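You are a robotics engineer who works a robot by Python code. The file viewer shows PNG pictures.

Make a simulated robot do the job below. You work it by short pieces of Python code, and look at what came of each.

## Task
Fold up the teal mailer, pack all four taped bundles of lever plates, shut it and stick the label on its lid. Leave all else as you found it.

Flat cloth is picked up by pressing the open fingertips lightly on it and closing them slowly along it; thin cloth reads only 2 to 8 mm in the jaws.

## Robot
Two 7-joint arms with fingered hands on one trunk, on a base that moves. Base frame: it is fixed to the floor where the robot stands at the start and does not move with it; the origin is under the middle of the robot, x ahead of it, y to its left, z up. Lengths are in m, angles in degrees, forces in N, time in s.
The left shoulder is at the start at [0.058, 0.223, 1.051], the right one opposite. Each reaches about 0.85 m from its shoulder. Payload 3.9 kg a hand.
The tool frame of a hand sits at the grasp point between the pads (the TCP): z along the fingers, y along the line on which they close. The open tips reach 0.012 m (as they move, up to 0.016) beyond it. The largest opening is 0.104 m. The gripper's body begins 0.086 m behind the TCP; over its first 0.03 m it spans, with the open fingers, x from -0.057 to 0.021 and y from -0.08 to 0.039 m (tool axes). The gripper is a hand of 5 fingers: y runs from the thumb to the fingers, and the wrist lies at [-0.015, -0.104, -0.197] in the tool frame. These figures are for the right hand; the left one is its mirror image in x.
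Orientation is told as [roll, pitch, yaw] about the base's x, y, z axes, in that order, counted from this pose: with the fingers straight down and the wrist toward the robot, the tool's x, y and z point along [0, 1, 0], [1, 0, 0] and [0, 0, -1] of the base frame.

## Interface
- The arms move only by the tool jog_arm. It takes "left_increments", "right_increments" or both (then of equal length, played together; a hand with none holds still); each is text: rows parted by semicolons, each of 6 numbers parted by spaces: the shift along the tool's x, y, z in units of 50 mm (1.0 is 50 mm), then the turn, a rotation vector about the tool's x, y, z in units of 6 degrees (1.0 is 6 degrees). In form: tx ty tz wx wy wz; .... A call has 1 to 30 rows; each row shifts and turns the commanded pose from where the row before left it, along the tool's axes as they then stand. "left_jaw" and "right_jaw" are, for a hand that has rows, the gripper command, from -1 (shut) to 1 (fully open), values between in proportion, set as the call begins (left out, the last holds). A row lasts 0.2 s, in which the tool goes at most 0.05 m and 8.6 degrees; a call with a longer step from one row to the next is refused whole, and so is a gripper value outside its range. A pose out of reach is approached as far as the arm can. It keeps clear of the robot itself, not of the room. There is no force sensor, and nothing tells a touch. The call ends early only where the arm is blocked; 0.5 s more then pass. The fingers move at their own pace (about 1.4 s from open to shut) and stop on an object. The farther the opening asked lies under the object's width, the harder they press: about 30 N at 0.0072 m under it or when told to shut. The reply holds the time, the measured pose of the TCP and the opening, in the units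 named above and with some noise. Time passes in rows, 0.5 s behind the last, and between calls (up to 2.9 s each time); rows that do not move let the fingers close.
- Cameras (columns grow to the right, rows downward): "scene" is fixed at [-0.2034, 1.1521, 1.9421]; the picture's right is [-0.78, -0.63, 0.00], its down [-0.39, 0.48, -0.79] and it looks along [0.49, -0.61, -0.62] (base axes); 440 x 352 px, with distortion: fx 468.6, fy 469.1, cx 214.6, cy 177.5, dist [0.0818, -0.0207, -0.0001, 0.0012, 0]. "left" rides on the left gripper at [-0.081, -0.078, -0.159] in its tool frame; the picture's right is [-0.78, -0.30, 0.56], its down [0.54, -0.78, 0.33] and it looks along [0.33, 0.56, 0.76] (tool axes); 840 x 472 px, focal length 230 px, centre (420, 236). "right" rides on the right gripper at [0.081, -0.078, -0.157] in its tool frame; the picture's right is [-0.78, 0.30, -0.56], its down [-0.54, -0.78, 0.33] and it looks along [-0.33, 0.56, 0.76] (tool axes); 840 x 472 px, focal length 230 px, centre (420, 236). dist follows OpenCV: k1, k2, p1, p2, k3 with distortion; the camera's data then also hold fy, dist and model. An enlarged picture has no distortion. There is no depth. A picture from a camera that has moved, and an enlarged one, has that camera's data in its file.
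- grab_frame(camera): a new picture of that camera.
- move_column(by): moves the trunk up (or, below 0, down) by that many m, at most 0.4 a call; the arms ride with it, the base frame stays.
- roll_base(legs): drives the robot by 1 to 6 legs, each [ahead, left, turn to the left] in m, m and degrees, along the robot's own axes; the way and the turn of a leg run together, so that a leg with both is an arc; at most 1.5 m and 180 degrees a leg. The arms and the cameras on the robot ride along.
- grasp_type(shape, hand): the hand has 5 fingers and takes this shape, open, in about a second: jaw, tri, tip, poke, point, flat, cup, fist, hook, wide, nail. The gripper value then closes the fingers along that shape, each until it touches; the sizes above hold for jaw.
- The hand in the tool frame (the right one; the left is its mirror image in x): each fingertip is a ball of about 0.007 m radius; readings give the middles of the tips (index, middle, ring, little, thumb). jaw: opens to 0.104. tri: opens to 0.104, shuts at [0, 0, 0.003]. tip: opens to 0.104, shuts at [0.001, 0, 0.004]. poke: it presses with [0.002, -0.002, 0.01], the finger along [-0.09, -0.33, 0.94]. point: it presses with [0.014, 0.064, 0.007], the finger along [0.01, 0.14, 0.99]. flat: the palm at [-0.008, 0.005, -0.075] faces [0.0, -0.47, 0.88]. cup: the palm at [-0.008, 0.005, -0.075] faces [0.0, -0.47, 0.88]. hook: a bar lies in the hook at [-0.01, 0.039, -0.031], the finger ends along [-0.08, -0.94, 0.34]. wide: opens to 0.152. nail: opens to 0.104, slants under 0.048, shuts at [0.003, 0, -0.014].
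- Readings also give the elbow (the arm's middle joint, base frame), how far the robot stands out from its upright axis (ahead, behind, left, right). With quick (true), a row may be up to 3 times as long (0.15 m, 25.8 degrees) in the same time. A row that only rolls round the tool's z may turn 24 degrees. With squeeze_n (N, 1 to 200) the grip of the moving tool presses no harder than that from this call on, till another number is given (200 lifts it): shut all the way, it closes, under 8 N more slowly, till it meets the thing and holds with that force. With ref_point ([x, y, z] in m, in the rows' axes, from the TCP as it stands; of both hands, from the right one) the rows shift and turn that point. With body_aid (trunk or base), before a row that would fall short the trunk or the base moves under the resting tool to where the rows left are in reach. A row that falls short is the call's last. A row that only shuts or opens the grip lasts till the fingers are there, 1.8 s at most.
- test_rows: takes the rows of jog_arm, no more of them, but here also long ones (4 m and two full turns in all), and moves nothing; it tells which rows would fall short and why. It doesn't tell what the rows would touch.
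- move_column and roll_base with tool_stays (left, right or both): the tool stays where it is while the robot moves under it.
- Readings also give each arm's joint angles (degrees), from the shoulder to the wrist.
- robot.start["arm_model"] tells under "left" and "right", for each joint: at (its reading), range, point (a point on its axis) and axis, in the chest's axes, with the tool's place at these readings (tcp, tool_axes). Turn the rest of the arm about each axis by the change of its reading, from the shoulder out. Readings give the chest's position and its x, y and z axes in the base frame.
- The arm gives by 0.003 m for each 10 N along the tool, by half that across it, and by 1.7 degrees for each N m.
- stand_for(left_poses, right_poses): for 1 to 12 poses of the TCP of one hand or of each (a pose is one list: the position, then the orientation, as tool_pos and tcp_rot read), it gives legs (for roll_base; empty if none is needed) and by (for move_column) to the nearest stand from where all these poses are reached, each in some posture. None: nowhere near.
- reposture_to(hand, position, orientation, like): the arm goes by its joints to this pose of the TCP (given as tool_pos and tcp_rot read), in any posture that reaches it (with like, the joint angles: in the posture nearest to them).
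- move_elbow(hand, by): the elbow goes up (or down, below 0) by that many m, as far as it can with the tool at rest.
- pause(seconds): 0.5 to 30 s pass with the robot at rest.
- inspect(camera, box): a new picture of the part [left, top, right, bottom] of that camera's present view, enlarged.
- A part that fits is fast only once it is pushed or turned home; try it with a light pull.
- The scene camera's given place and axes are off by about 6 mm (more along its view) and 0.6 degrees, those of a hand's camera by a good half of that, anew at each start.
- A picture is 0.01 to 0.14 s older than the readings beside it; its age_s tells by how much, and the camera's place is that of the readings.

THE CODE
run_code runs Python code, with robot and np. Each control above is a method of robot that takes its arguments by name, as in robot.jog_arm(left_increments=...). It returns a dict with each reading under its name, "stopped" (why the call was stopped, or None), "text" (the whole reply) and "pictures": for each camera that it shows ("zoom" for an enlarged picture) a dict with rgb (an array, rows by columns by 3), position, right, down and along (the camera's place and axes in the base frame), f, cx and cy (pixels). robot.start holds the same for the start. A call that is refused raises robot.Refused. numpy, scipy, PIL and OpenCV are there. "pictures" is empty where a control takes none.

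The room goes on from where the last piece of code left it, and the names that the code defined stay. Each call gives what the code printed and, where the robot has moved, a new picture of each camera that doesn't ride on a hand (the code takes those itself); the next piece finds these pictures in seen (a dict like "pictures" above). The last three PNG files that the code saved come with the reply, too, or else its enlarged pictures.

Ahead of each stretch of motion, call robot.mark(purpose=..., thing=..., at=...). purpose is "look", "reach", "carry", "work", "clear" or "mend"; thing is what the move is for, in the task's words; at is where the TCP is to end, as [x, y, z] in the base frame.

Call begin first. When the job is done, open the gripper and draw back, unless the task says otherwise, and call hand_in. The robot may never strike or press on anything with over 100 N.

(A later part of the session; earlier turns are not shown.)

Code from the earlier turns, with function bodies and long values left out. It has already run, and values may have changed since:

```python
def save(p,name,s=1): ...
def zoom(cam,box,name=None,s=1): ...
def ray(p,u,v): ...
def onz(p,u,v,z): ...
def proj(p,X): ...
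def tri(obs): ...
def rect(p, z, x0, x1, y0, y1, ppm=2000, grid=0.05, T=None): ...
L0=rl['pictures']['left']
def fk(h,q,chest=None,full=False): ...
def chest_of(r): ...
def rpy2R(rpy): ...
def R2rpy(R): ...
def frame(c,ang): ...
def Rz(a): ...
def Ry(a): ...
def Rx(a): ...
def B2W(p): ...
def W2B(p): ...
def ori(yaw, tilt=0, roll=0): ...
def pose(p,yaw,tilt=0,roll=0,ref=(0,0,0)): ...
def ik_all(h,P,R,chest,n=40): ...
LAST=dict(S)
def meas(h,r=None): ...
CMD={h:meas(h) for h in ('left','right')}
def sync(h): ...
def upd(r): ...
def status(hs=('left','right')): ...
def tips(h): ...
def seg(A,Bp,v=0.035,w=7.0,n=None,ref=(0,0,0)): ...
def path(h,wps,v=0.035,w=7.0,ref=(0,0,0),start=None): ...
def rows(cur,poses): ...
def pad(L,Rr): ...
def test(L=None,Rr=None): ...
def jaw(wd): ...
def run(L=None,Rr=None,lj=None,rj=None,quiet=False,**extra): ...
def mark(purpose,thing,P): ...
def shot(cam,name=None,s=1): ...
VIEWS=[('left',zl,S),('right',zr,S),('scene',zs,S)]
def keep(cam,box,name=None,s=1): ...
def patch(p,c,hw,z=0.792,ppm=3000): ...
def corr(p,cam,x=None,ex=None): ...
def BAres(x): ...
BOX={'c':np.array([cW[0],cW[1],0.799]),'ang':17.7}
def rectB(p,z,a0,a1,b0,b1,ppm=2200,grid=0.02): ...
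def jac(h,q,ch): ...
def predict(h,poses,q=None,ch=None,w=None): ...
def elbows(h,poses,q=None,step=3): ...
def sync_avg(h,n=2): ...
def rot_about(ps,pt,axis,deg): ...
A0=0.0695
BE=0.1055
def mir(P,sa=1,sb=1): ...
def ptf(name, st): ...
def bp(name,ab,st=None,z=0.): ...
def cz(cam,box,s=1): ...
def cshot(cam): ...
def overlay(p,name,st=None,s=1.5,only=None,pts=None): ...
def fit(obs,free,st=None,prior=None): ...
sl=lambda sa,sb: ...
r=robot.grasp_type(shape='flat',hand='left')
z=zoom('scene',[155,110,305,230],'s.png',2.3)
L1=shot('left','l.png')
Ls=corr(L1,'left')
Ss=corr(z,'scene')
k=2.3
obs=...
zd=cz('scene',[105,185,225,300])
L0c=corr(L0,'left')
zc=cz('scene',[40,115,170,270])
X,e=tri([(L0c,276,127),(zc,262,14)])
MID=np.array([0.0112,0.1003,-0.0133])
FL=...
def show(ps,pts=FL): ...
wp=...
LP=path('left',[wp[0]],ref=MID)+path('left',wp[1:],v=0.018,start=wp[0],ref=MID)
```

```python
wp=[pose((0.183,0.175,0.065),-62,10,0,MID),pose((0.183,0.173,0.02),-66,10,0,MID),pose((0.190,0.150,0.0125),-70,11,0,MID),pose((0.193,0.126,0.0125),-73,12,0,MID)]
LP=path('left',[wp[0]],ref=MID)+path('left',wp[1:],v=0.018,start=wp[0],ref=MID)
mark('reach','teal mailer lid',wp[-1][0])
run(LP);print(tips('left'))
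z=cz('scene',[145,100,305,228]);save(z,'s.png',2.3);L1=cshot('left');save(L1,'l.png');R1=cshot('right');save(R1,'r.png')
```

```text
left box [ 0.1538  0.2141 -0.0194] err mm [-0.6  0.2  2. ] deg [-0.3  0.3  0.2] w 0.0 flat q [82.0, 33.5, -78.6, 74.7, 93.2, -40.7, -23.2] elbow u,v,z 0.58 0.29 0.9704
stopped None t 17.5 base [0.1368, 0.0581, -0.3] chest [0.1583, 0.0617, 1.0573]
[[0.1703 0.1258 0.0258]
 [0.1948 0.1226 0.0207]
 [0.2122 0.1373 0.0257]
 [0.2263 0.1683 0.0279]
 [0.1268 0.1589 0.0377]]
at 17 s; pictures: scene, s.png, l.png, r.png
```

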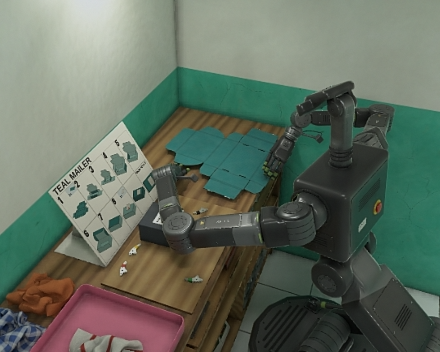

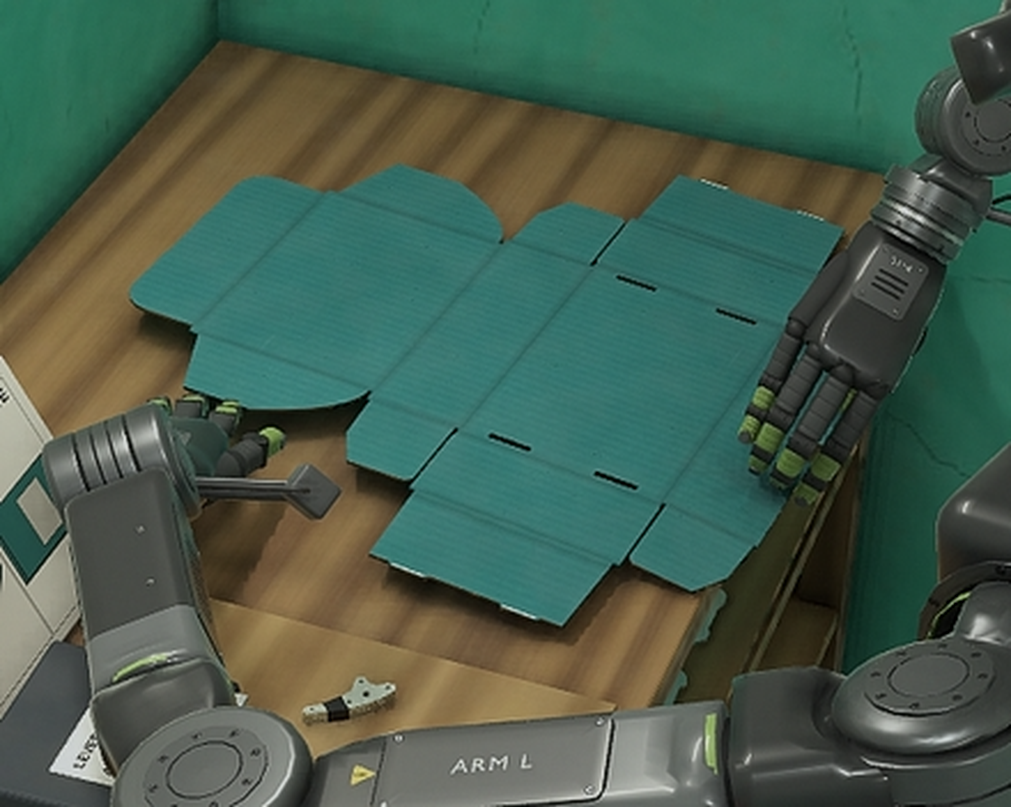

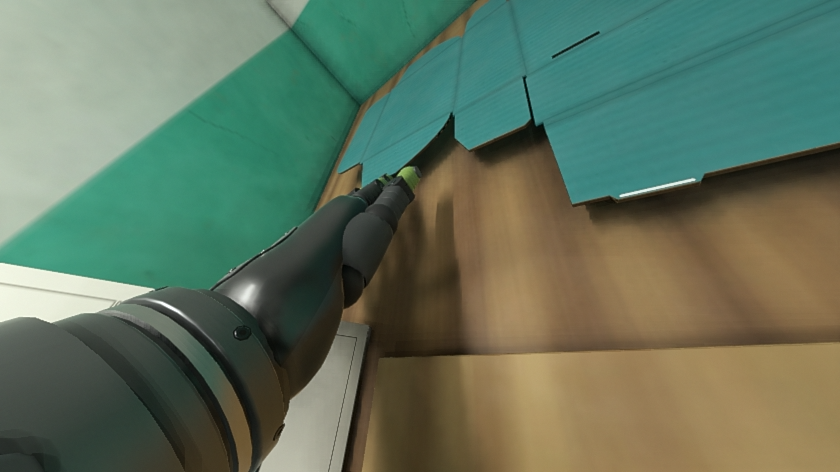

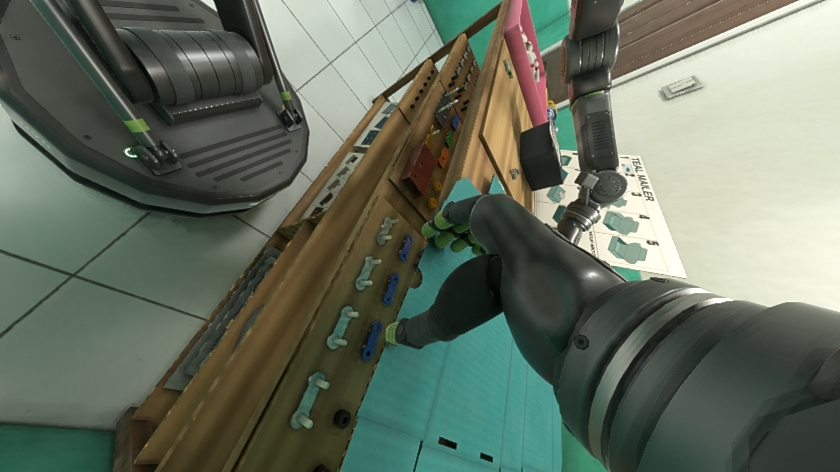

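```python
print(LAST['left_fingertips']);Ls=L1;Ss=z
obs=[(Ss,'base',sl(1,1),(510/k,442/k)),(Ss,'base',sl(-1,1),(616/k,480/k)),(Ss,'base',sl(1,-1),(636/k,283/k)),(Ss,'base',sl(-1,-1),(736/k,316/k)),
(Ss,'inL',(0.064,0.2445),(370/k,553/k)),(Ss,'inL',(-0.064,0.2445),(562/k,625/k)),(Ss,'inR',(0.064,-0.2445),(680/k,175/k)),(Ss,'flL',(0.243,0.1535),(184/k,386/k)),(Ss,'flR',(0.243,-0.1535),(398/k,164/k)),(Ss,'lid',(0.137,-0.0975),(502/k,240/k)),(Ss,'tuck',(0.324,0.088),(130/k,297/k)),(Ss,'efL',(-0.117,0.1705),(695/k,591/k)),
(Ls,'base',sl(1,1),(576,45)),(Ls,'inL',(0.064,0.2445),(572,205)),(Ls,'lid',(0.137,0.0975),(452,114)),(Ls,'ebL',(0.117,0.1705),(469,150)),(Ls,'tuck',(0.324,0.088),(339,171))]
ST=fit(obs,['da','db','dz','yaw','pitch','roll','back','lid','front','outL','outR','flL'])
for n,ab in (('tuck',(0.3,0.093)),('flL',(0.243,0.1535)),('flL',(0.195,0.1535)),('ebL',(0.117,0.17)),('inL',(0.064,0.2445)),('inL',(-0.064,0.2445)),('front',(-0.1355,0)),('base',(-A0,0))): print(n,bp(n,ab))
save(cz('left',[330,120,470,230]),'a.png',1.2);save(cz('scene',[160,145,233,203]),'b.png',2)
```

```text
[[-0.0107, 0.0968, -0.0252], [0.0118, 0.1058, -0.0182], [0.0328, 0.0982, -0.0251], [0.0554, 0.0739, -0.0328], [-0.0425, 0.0558, -0.0461]]
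{'da': -0.0465, 'db': -0.0179, 'dz': 0.0115, 'yaw': -4.9, 'pitch': 3.9, 'roll': 1.0, 'back': -1.5, 'lid': -0.2, 'front': -5.3, 'outL': 0.0, 'outR': -0.7, 'flL': -1.2} res mm [1.1 1.6 1.2 1.5 0.6 1.6 0.2 0.3 1.5 1.8 1.8 0.1 2.  0.7 1.7 0.9 5.3]
tuck [0.26   0.0491 0.0289]
flL [0.2084 0.1143 0.0266]
flL [0.1607 0.1184 0.0248]
ebL [0.0843 0.1414 0.0232]
inL [0.0379 0.2202 0.0223]
inL [-0.0894  0.2312  0.0137]
front [-0.1806 -0.0062 -0.0017]
base [-0.1156 -0.0119  0.0088]
at 17 s; pictures: a.png, b.png
```

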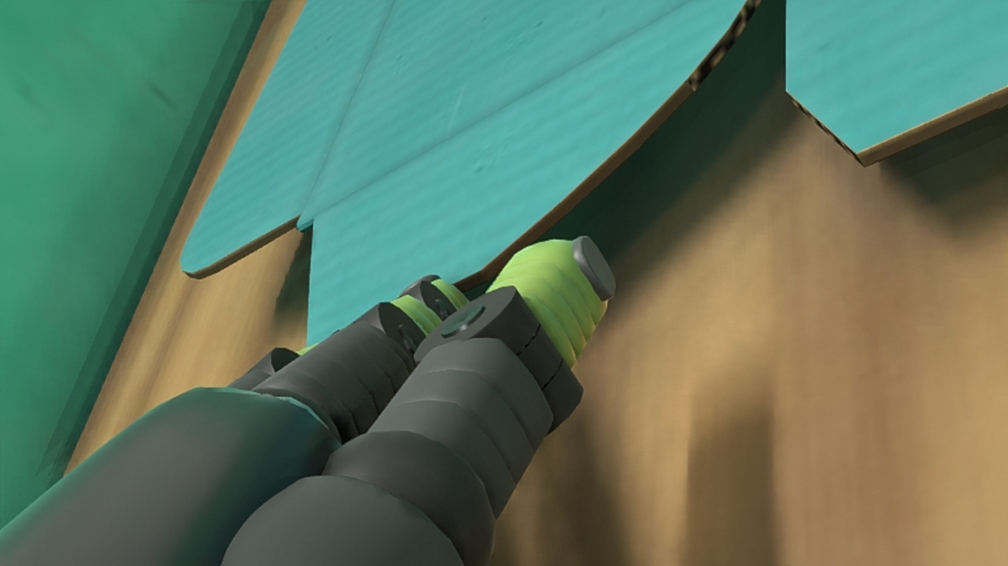

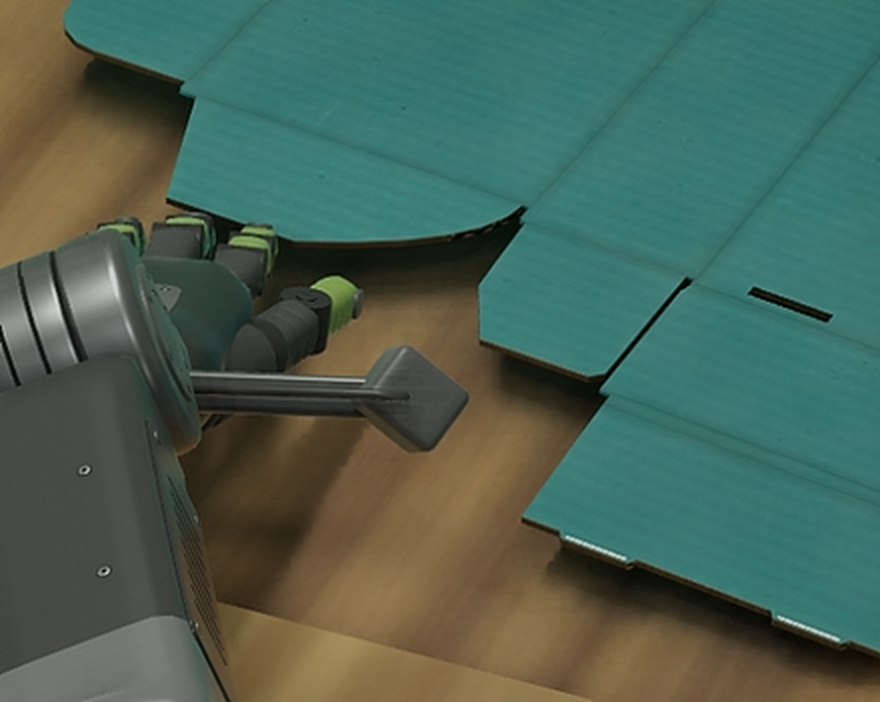

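```python
FL[:5]=np.array(LAST['left_fingertips']);MID=FL[1].copy()
t=pose((0.190,0.131,0.0105),-75,16,-7,MID);show(t)
if W2B(FL[0]@t[1].T+t[0])[2]>0.015:
    t=pose((0.190,0.131,0.0105),-75,16,7,MID);show(t)
```

```text
[[0.166, 0.136, 0.017], [0.19, 0.131, 0.01], [0.209, 0.145, 0.013], [0.225, 0.175, 0.011], [0.126, 0.173, 0.03], [0.206, 0.234, 0.032], [0.061, 0.322, 0.105], [0.149, 0.379, 0.123]]
[[0.165, 0.134, 0.012], [0.19, 0.131, 0.01], [0.207, 0.146, 0.017], [0.221, 0.177, 0.021], [0.121, 0.168, 0.017], [0.193, 0.233, 0.041], [0.03, 0.308, 0.083], [0.107, 0.368, 0.124]]
at 17 s; pictures: none, as the robot has not moved
```

```python
t=pose((0.192,0.130,0.0100),-75,14,4,MID);show(t)
LP=seg(CMD['left'],t,n=3,ref=MID)
tr=(CMD['right'][0]+np.array([0,0,-0.0025]),CMD['right'][1]);RP=seg(CMD['right'],tr,n=3)
mark('mend','teal mailer lid',t[0])
run(LP,RP);print(tips('left'),tips('right'))
z=cz('scene',[145,100,305,228]);save(z,'s.png',2.3);L1=cz('left',[330,90,520,230]);save(L1,'l.png',1.2)
```

```text
[[0.167, 0.134, 0.013], [0.192, 0.13, 0.01], [0.209, 0.144, 0.016], [0.224, 0.175, 0.019], [0.124, 0.168, 0.021], [0.198, 0.231, 0.042], [0.039, 0.307, 0.096], [0.119, 0.366, 0.133]]
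left box [ 0.155  0.221 -0.033] err mm [-1.5 -1.   1. ] deg [-0.   0.1  0.3] w 0.0957 flat q [79.6, 35.4, -78.7, 77.3, 90.4, -36.5, -25.6] elbow u,v,z 0.58 0.3 0.958
right box [-0.1811 -0.0055  0.0062] err mm [-0.1 -0.5  1.8] deg [ 0.2 -0.5  0.3] w 0.0834 jaw q [59.1, 76.5, -55.6, 122.0, 109.4, -59.4, -78.0] elbow u,v,z 0.12 -0.54 0.9981
stopped None t 18.6 base [0.1368, 0.0581, -0.3] chest [0.1583, 0.0614, 1.0573]
[[0.1645 0.1341 0.0127]
 [0.1895 0.1285 0.0127]
 [0.2089 0.1444 0.0162]
 [0.2214 0.1758 0.0192]
 [0.1239 0.1671 0.0236]] [[-0.184   0.0433  0.0009]
 [-0.1687  0.0422  0.0077]
 [-0.1528  0.0441  0.0165]
 [-0.1443  0.0432  0.0356]
 [-0.1819 -0.0564  0.0027]]
at 19 s; pictures: scene, s.png, l.png
```

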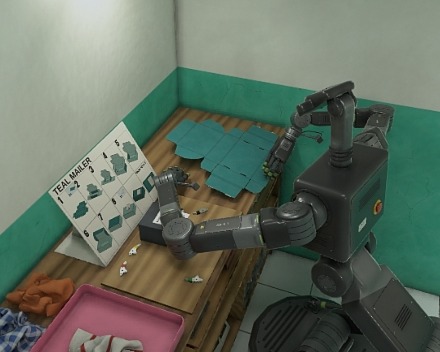

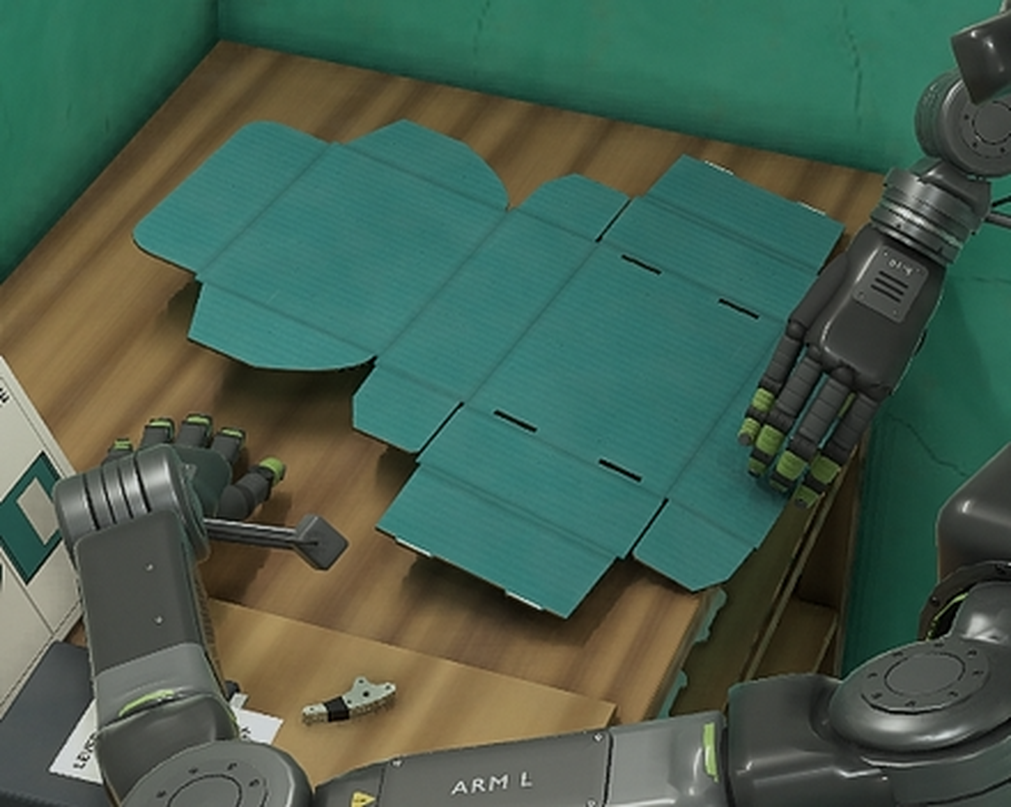

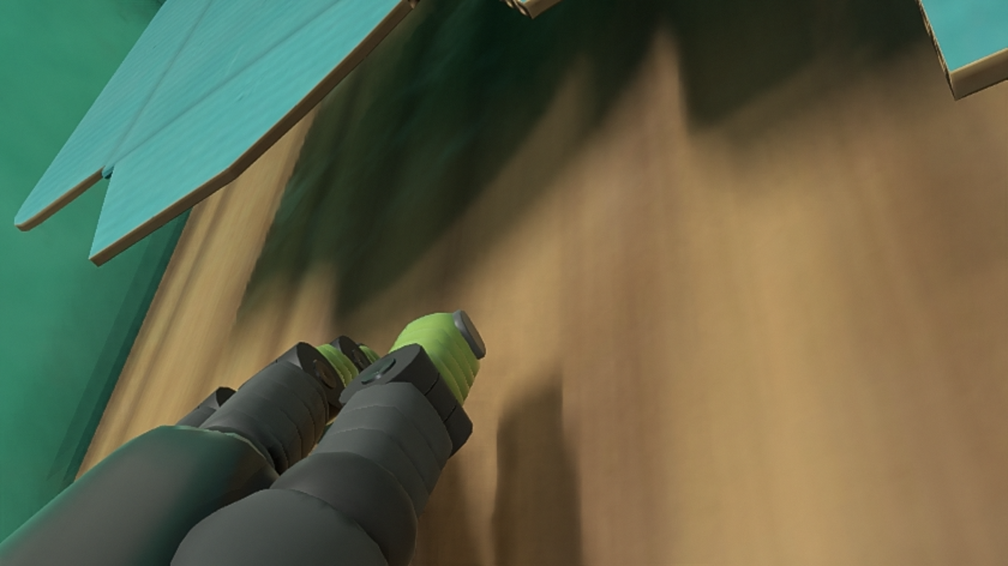

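```python
t1=pose((0.190,0.076,0.018),-78,15,4,MID);t2=pose((0.190,0.074,0.034),-80,16,4,MID)
LP=path('left',[t1,t2],v=0.02,ref=MID)
mark('reach','teal mailer lid',t2[0])
run(LP);print(tips('left'))
# right hand off the edge and onto the base
wp=[pose((-0.178,-0.008,0.03),86,0,-20),pose((-0.085,-0.018,0.052),85,0,-22)]
RP=path('right',wp,v=0.025)
mark('reach','teal mailer base',wp[-1][0])
run(None,RP);print(tips('right'))
z=cz('scene',[145,100,305,228]);save(z,'s.png',2.3);L1=cshot('left');save(L1,'l.png');R1=cshot('right');save(R1,'r.png')
```

```text
left box [ 0.1611  0.1668 -0.0109] err mm [-1.8 -0.4  2.5] deg [-0.  -0.  -0.2] w 0.0957 flat q [81.4, 26.5, -75.5, 67.3, 97.1, -40.5, -35.9] elbow u,v,z 0.59 0.25 0.9619
stopped None t 20.0 base [0.1368, 0.0581, -0.3] chest [0.1587, 0.0611, 1.0572]
[[0.1641 0.0802 0.0386]
 [0.1862 0.0731 0.0382]
 [0.2071 0.0871 0.0414]
 [0.2222 0.1152 0.0446]
 [0.1246 0.118  0.0471]]
right box [-0.0839 -0.0199  0.0507] err mm [ 1.1 -1.9 -1.3] deg [0.  0.1 0.2] w 0.0855 jaw q [70.6, 61.7, -55.0, 107.1, 105.1, -68.4, -72.5] elbow u,v,z 0.2 -0.53 0.9808
stopped None t 21.7 base [0.1368, 0.0581, -0.3] chest [0.1603, 0.0609, 1.0561]
[[-0.084   0.029   0.0447]
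 [-0.0682  0.0293  0.0515]
 [-0.0535  0.0284  0.0616]
 [-0.0458  0.0272  0.081 ]
 [-0.0866 -0.0701  0.0477]]
at 22 s; pictures: scene, s.png, l.png, r.png
```

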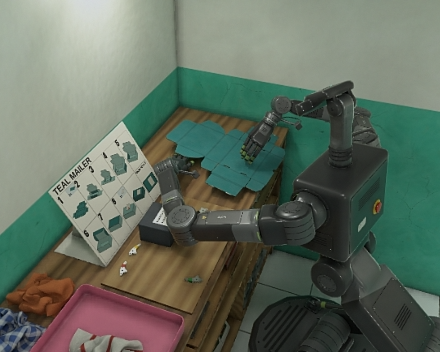

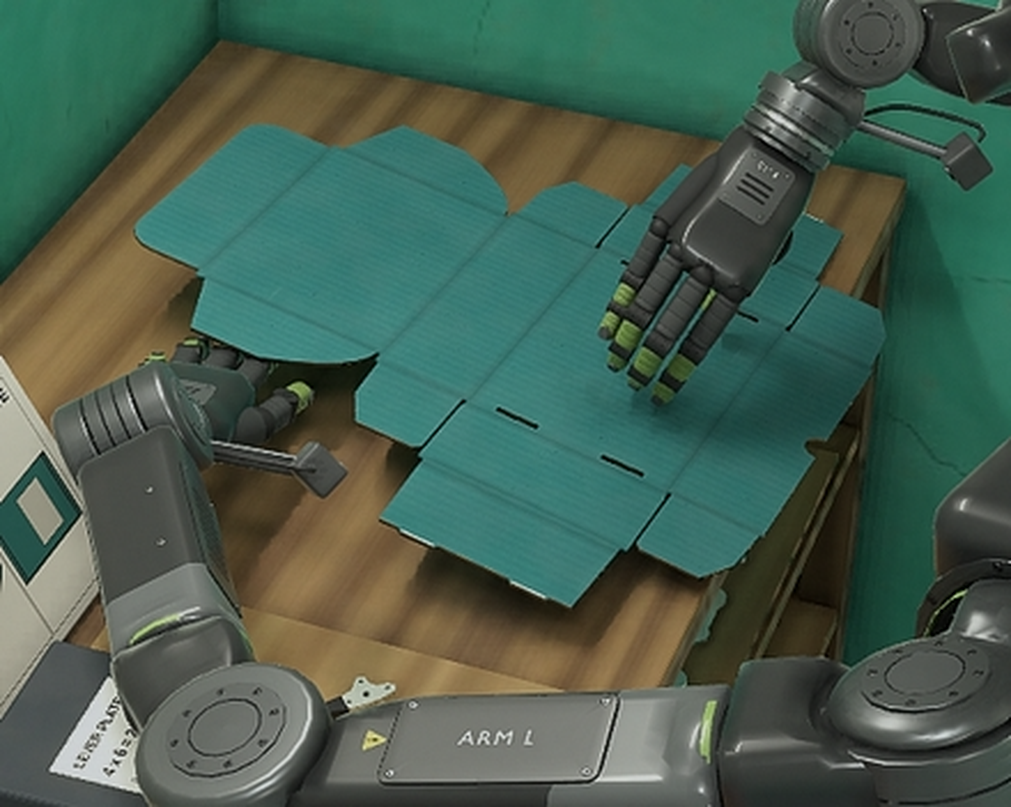

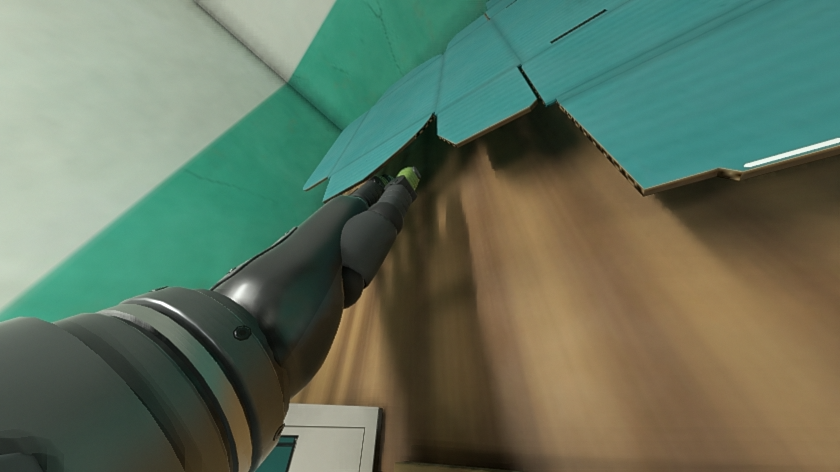

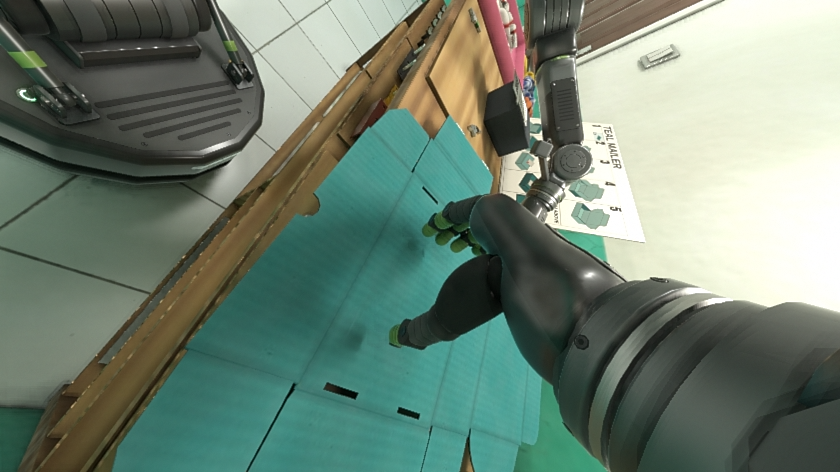

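```python
t=pose((-0.068,-0.018,0.0095),84,1.5,-22)
RP=path('right',[t],v=0.008)
mark('work','teal mailer base',t[0])
run(None,RP);print(tips('right'));status(['left']);print(tips('left'))
z=cz('scene',[145,100,305,228]);save(z,'s.png',2.3);L1=cshot('left');save(L1,'l.png');R1=cshot('right');save(R1,'r.png')
```

```text
right box [-0.0682 -0.0182  0.0154] err mm [-0.2 -0.2  5.9] deg [-0.2 -0.2  0.2] w 0.0848 jaw q [66.7, 59.1, -55.9, 103.0, 103.3, -64.5, -75.8] elbow u,v,z 0.21 -0.52 0.9635
stopped None t 23.4 base [0.1367, 0.0581, -0.3] chest [0.1568, 0.0613, 1.0574]
[[-0.0665  0.0324  0.0115]
 [-0.0516  0.0307  0.0174]
 [-0.0369  0.0293  0.0276]
 [-0.0294  0.0275  0.047 ]
 [-0.073  -0.0699  0.0111]]
left box [ 0.161   0.1682 -0.0131] err mm [-1.9  1.   0.3] deg [ 0.2  0.1 -0.1] w 0.0957 flat q [81.2, 26.3, -75.6, 67.0, 97.1, -40.3, -36.0] elbow u,v,z 0.59 0.24 0.9613
stopped None t 23.4 base [0.1367, 0.0581, -0.3] chest [0.1568, 0.0613, 1.0574]
[[0.1639 0.0814 0.0347]
 [0.1863 0.0746 0.0359]
 [0.2072 0.0884 0.0388]
 [0.2217 0.1177 0.0424]
 [0.1247 0.1192 0.0448]]
at 23 s; pictures: scene, s.png, l.png, r.png
```

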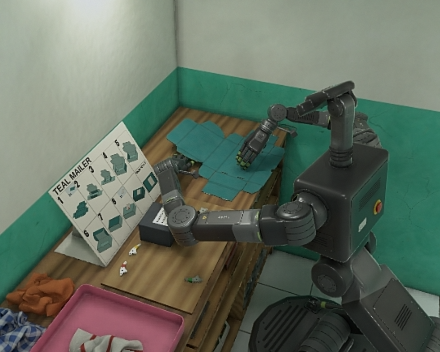

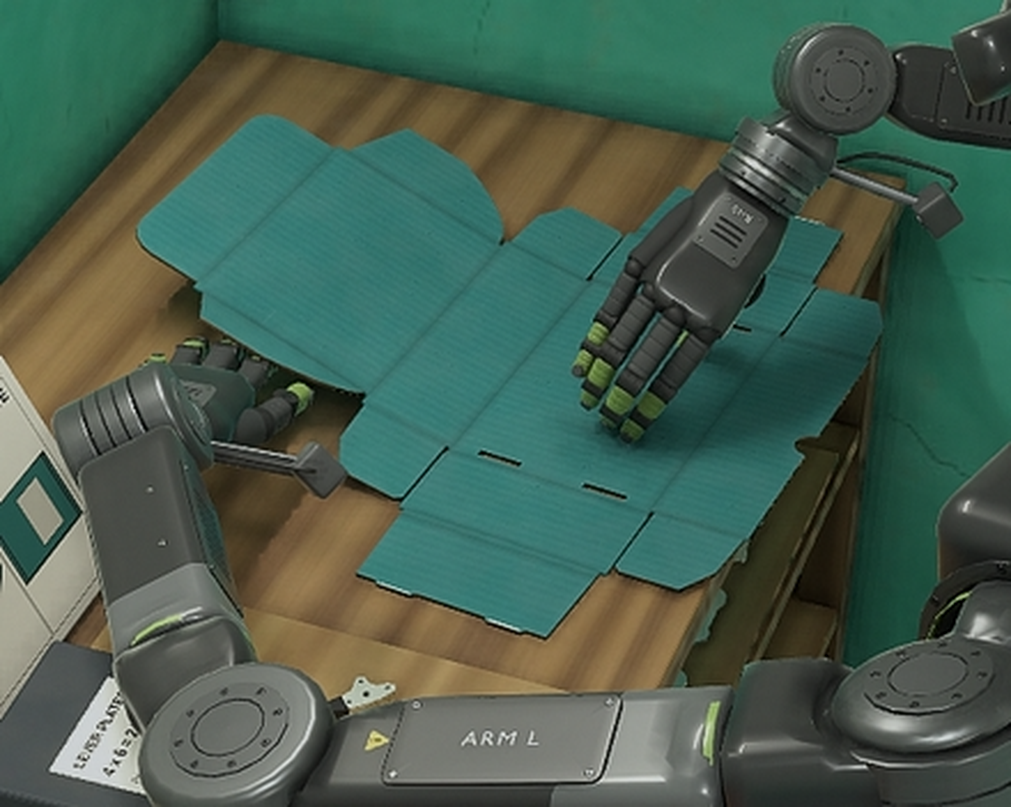

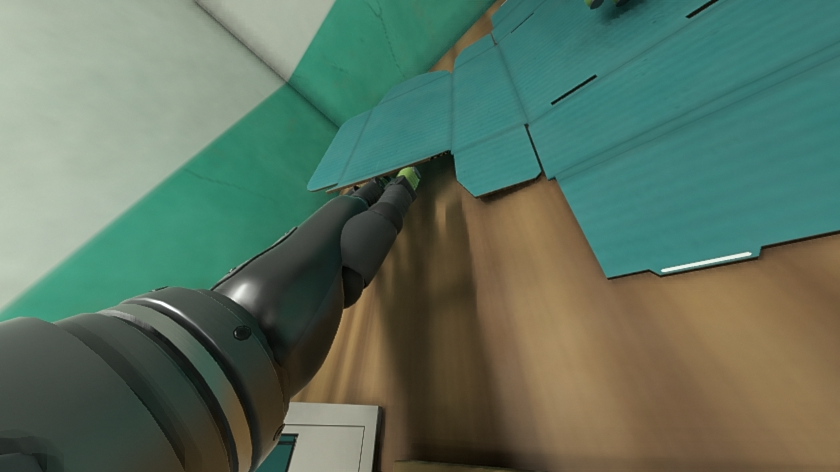

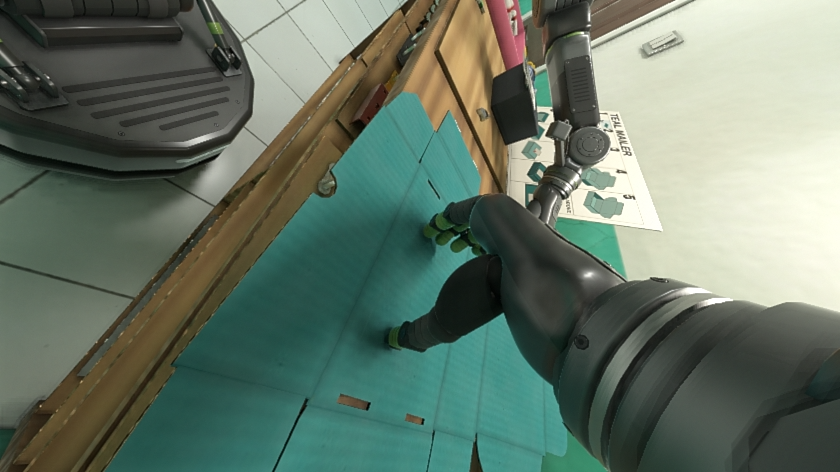

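```python
Ls=L1;Ss=z;Rs=R1
obs=[(Ss,'base',sl(1,1),(500/k,458/k)),(Ss,'base',sl(-1,1),(605/k,491/k)),
(Ss,'inL',(0.064,0.2445),(356/k,573/k)),(Ss,'inL',(-0.064,0.2445),(545/k,636/k)),(Ss,'inR',(0.064,-0.2445),(679/k,187/k)),(Ss,'inR',(-0.064,-0.2445),(841/k,230/k)),(Ss,'flL',(0.243,0.1535),(201/k,316/k)),(Ss,'flR',(0.243,-0.1535),(408/k,128/k)),(Ss,'lid',(0.137,-0.0975),(502/k,242/k)),(Ss,'lid',(0.137,0.0975),(364/k,393/k)),(Ss,'lid',(0.27,0.0975),(195/k,282/k)),(Ss,'lid',(0.27,-0.0975),(334/k,147/k)),(Ss,'tuck',(0.324,0.088),(136/k,235/k)),(Ss,'efL',(-0.117,0.1705),(681/k,590/k)),(Ss,'ebL',(0.117,0.1705),(340/k,462/k)),
(Ls,'base',sl(1,1),(574,90)),(Ls,'inL',(0.064,0.2445),(609,278)),(Ls,'lid',(0.137,0.0975),(451,151)),(Ls,'lid',(0.137,-0.0975),(452,71)),(Ls,'ebL',(0.117,0.1705),(476,196)),(Ls,'tuck',(0.324,0.088),(307,187)),
(Rs,'base',sl(-1,-1),(354,402)),(Rs,'base',sl(1,-1),(415,419)),(Rs,'base',sl(-1,1),(434,189)),(Rs,'front',(-0.1355,-BE),(174,366))]
ST.update(pitch=0,roll=0,outL=0,outR=0)
ST=fit(obs,['da','db','dz','yaw','back','lid','front','tuck','flL'])
overlay(Ss,'a.png',s=2.3)
for n,ab in (('tuck',(0.3,0.093)),('flL',(0.243,0.1535)),('flL',(0.195,0.1535)),('ebL',(0.117,0.17))): print(n,bp(n,ab))
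```

```text
{'da': -0.0422, 'db': -0.0159, 'dz': 0.0013, 'yaw': -6.0, 'back': 13.5, 'lid': 4.4, 'front': 4.4, 'tuck': 3.6, 'flL': 29.5} res mm [0.5 1.3 0.4 2.2 0.8 4.7 0.4 0.6 0.6 2.3 2.9 3.3 1.5 1.  3.5 1.  2.6 2.6 3.2 2.4 6.  0.8 1.  1.7 4. ]
tuck [0.2551 0.0465 0.0711]
flL [0.199  0.1054 0.0779]
flL [0.1536 0.1102 0.0631]
ebL [0.0904 0.1411 0.0144]
at 23 s; pictures: a.png
```

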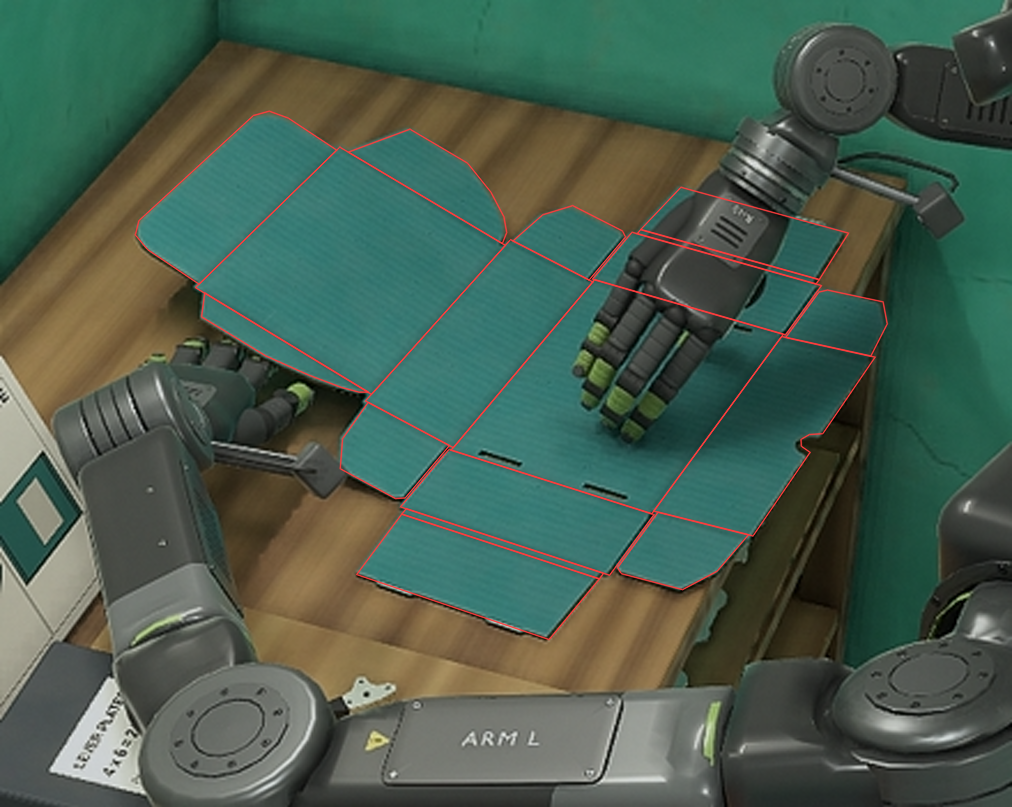

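```python
ROOM={'c':BOX['c'].copy(),'ang':BOX['ang']};ROOM['c'][2]=0.8
def W2R(p): return (np.asarray(p,float)-ROOM['c'])@Rz(ROOM['ang'])
def R2W(p): return np.asarray(p,float)@Rz(ROOM['ang']).T+ROOM['c']
def rebase():
    global BOX
    BOX={'c':B2W([ST['da'],ST['db'],0]),'ang':BOX['ang']+ST['yaw']};BOX['c'][2]=0.8
    ST.update(da=0.,db=0.,yaw=0.);print('box in room',W2R(BOX['c']),round(BOX['ang']-ROOM['ang'],1))
rebase();ST['dz']=0.;TK=0.0025
IDX=FL[0].copy()
p0=W2B(CMD['left'][0]+CMD['left'][1]@IDX);print(p0)
r0=np.hypot(p0[0]-A0,p0[2]);ps0=np.degrees(np.arctan2(p0[2],p0[0]-A0));print(r0,ps0)
LP=[]
for s_,ps in zip(np.linspace(0,1,15)[1:],np.linspace(ps0,100,15)[1:]):
    rr_=r0+(0.135-r0)*min(1,3*s_)
    LP.append(pose((A0+rr_*np.cos(np.radians(ps)),p0[1]-0.006*s_,rr_*np.sin(np.radians(ps))),-74-6*s_,16,4,IDX))
elbows('left',LP)
if test(LP):
    mark('work','teal mailer back wall',LP[-1][0])
    run(LP);print(tips('left'));status(['right']);print(tips('right'))
z=cz('scene',[145,85,305,213]);save(z,'s.png',2.3);L1=cshot('left');save(L1,'l.png');R1=cshot('right');save(R1,'r.png')
```

```text
box in room [-0.0422 -0.0159  0.    ] -6.0
[0.1967 0.117  0.0362]
0.13226004970587188 15.895101359065393
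l 0 [ 82.  26. -75.  67.  97. -41. -36.] elbow uvz 0.59 0.24 0.97 wrist 0.77 0.0 0.96
l 3 [ 86.  29. -76.  74.  96. -43. -30.] elbow uvz 0.59 0.26 0.98 wrist 0.76 0.0 1.0
l 6 [ 88.  32. -77.  82.  94. -44. -23.] elbow uvz 0.59 0.27 1.0 wrist 0.73 0.01 1.03
l 9 [ 90.  35. -78.  91.  91. -44. -15.] elbow uvz 0.59 0.29 1.01 wrist 0.7 0.01 1.04
l 12 [ 90.  37. -79. 100.  86. -44.  -8.] elbow uvz 0.58 0.3 1.01 wrist 0.66 0.01 1.05
l 13 [ 90.  38. -79. 103.  84. -43.  -5.] elbow uvz 0.58 0.31 1.01 wrist 0.65 0.01 1.04
TEST: every row is in reach
left box [0.0427 0.2015 0.0847] err mm [-0.6  3.2  1.9] deg [-0.1  0.3  0.3] w 0.0 flat q [91.0, 39.0, -79.5, 104.3, 84.4, -43.4, -4.1] elbow u,v,z 0.58 0.31 1.0169
stopped None t 26.8 base [0.1368, 0.0581, -0.3] chest [0.1585, 0.0611, 1.055]
[[0.0451 0.1142 0.1351]
 [0.0701 0.1079 0.1336]
 [0.0896 0.1222 0.1368]
 [0.1039 0.1517 0.1403]
 [0.0069 0.1524 0.1429]]
right box [-0.0235 -0.0053  0.0151] err mm [ 1.9 -0.5  6.1] deg [-0.  -0.6 -0.1] w 0.0848 jaw q [66.8, 59.1, -55.6, 103.0, 103.2, -64.2, -75.8] elbow u,v,z 0.21 -0.52 0.9589
stopped None t 26.8 base [0.1368, 0.0581, -0.3] chest [0.1585, 0.0611, 1.055]
[[-0.0271  0.0447  0.0104]
 [-0.0119  0.0449  0.0173]
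 [ 0.0028  0.0449  0.0277]
 [ 0.0102  0.0439  0.0471]
 [-0.0211 -0.0555  0.0111]]
at 27 s; pictures: scene, s.png, l.png, r.png
```

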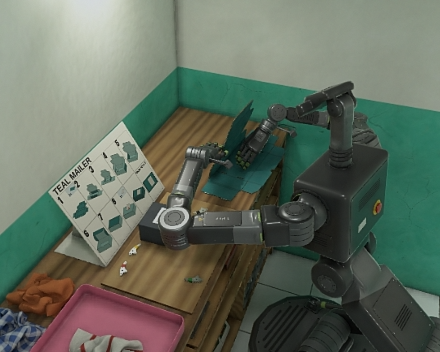

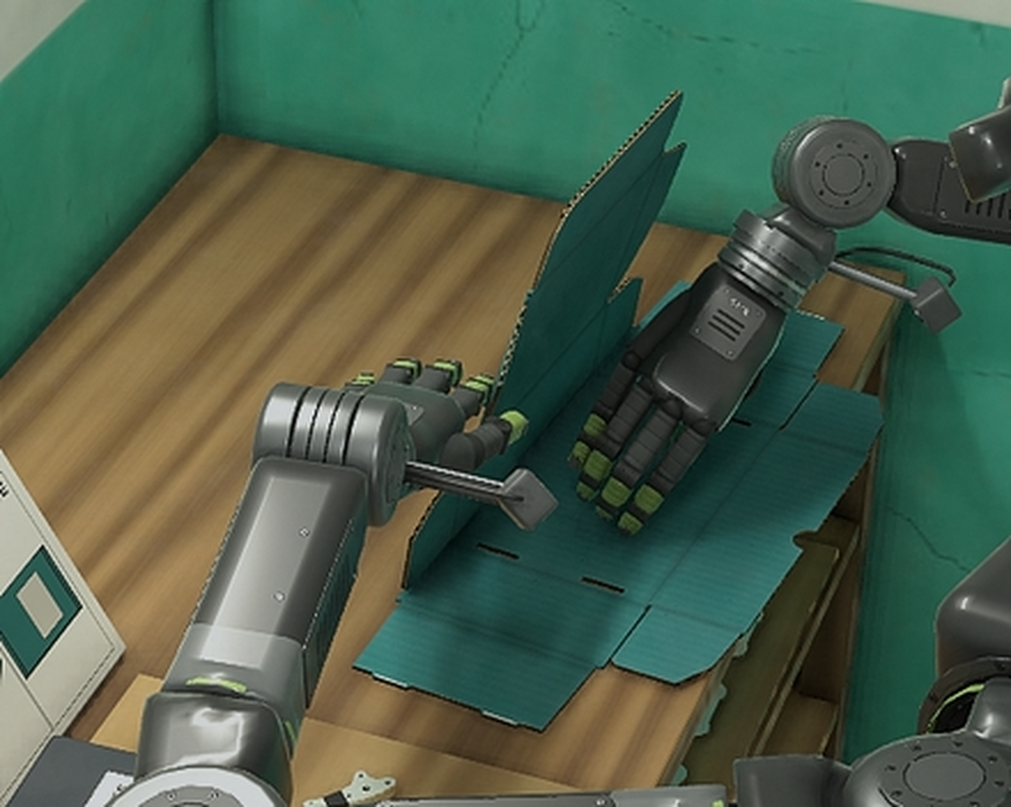

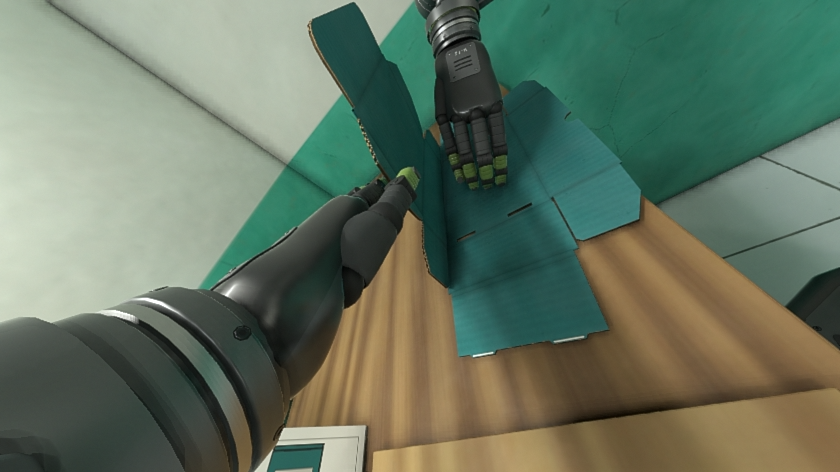

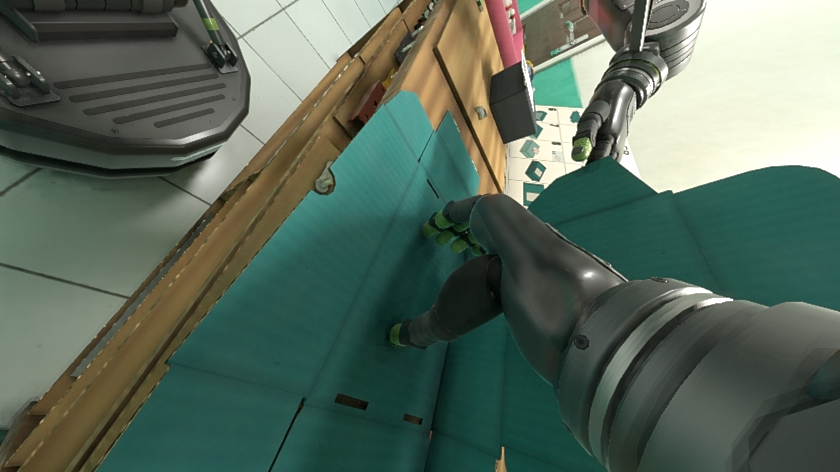

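```python
Ls=L1;Ss=z;Rs=R1
obs=[(Ss,'base',sl(1,1),(497/k,551/k)),(Ss,'base',sl(-1,1),(602/k,585/k)),
(Ss,'inL',(0.064,0.2445),(353/k,667/k)),(Ss,'inL',(-0.064,0.2445),(541/k,730/k)),(Ss,'inR',(-0.064,-0.2445),(845/k,323/k)),(Ss,'flR',(0.243,-0.1535),(685/k,144/k)),(Ss,'lid',(0.27,0.0975),(531/k,294/k)),(Ss,'tuck',(0.324,-0.088),(680/k,92/k)),(Ss,'ebR',(0.117,-0.1705),(640/k,278/k)),(Ss,'ebL',(0.077,0.1705),(405/k,586/k)),
(Ls,'base',sl(1,1),(467,235)),(Ls,'base',sl(-1,1),(520,209)),(Ls,'inL',(0.064,0.2445),(459,356)),(Ls,'inL',(-0.064,0.2445),(608,329)),(Ls,'ebL',(0.117,0.1705),(429,273)),(Ls,'tuck',(0.324,0.088),(308,24)),(Ls,'tuck',(0.324,-0.088),(355,3)),(Ls,'lid',(0.27,0.0975),(354,108)),(Ls,'lid',(0.27,-0.0975),(386,58)),
(Rs,'base',sl(-1,-1),(351,402)),(Rs,'base',sl(1,-1),(412,419)),(Rs,'flL',(0.243,0.1535),(609,156)),(Rs,'lid',(0.27,0.0975),(671,191)),(Rs,'flL',(0.195,0.1535),(568,173))]
ST.update(back=100)
ST=fit(obs,['da','db','yaw','back','lid','tuck','flL'])
overlay(Ss,'a.png',s=2.3);overlay(Ls,'b.png')
```

```text
{'da': 0.0023, 'db': -0.0011, 'yaw': -0.2, 'back': 96.9, 'lid': 9.9, 'tuck': -1.9, 'flL': 18.7} res mm [ 0.7  1.2  1.3  1.5  1.6  1.3  0.8  3.8  2.8  1.5  2.4  1.3  3.   4.1  1.3  5.1  5.2  1.7  5.8  3.1  3.5  2.3  2.7 12.1]
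at 27 s; pictures: a.png, b.png
```

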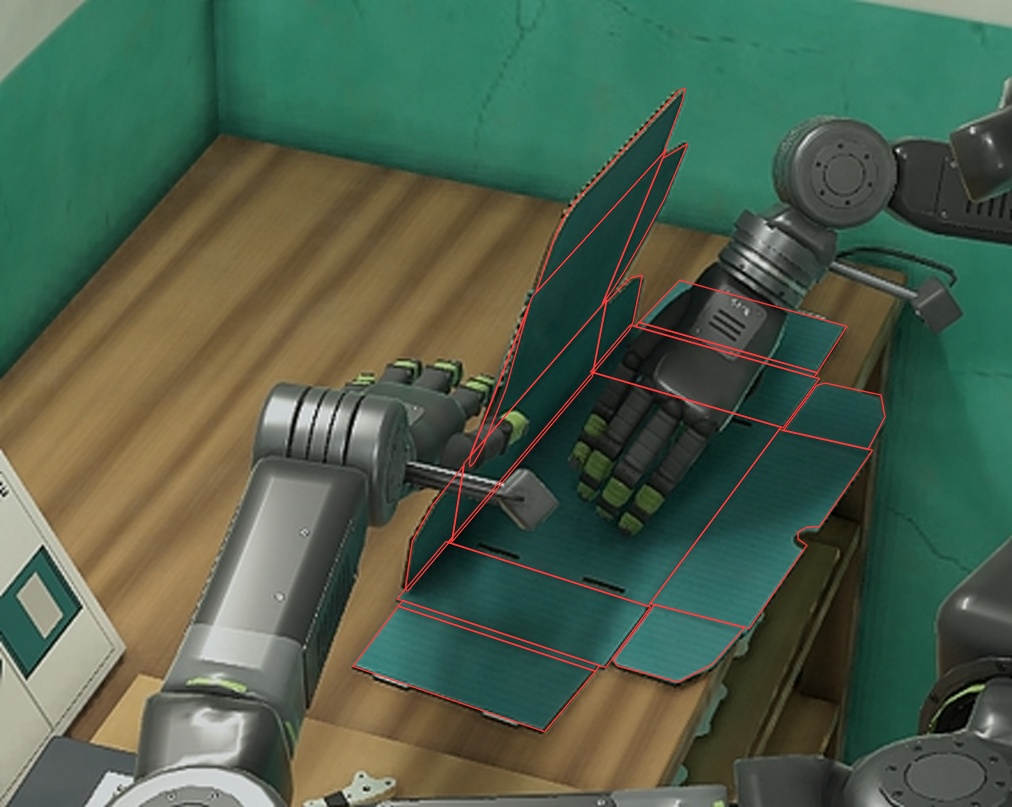

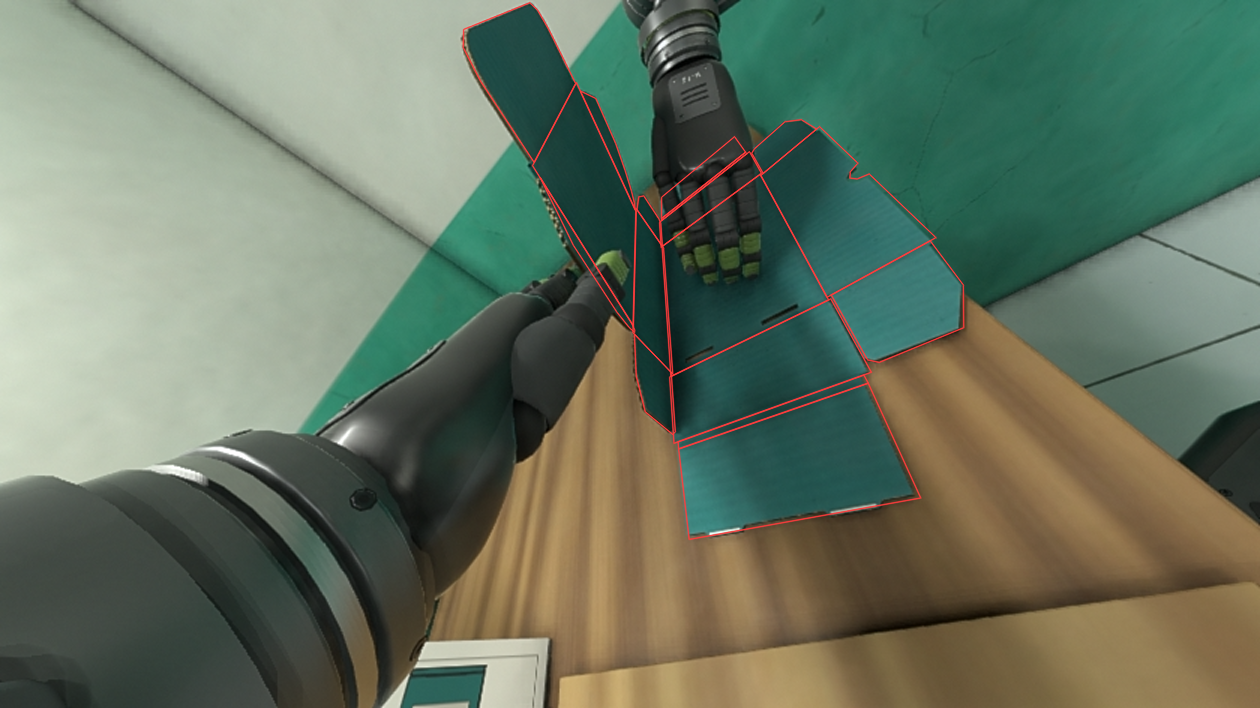

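```python
def arc_back(ps,b=0.111): return pose((A0+0.002+0.135*np.cos(np.radians(ps)),b,0.135*np.sin(np.radians(ps))),-80,16,4,IDX)
LP=[arc_back(p_) for p_ in (104,108,112,112)]
mark('work','teal mailer back wall',LP[-1][0]);run(LP,quiet=True)
Lmax=cshot('left');save(Lmax,'a.png')
LP=path('left',[arc_back(100,0.125),arc_back(90,0.15),pose((0.065,0.195,0.13),-78,12,4,IDX)],v=0.025,ref=IDX)
mark('clear','teal mailer back wall',LP[-1][0]);run(LP)
z=cz('scene',[145,85,305,213]);save(z,'s.png',2.3);L1=cshot('left');save(L1,'l.png')
```

```text
left box [0.056  0.2831 0.0891] err mm [-2.5 -2.2  3.1] deg [ 0.1 -0.3 -0.1] w 0.0961 flat q [91.4, 49.8, -77.5, 106.8, 92.3, -48.4, -12.9] elbow u,v,z 0.56 0.37 1.0227
stopped None t 29.9 base [0.1368, 0.0581, -0.3] chest [0.1581, 0.0609, 1.057]
at 30 s; pictures: scene, a.png, s.png, l.png
```

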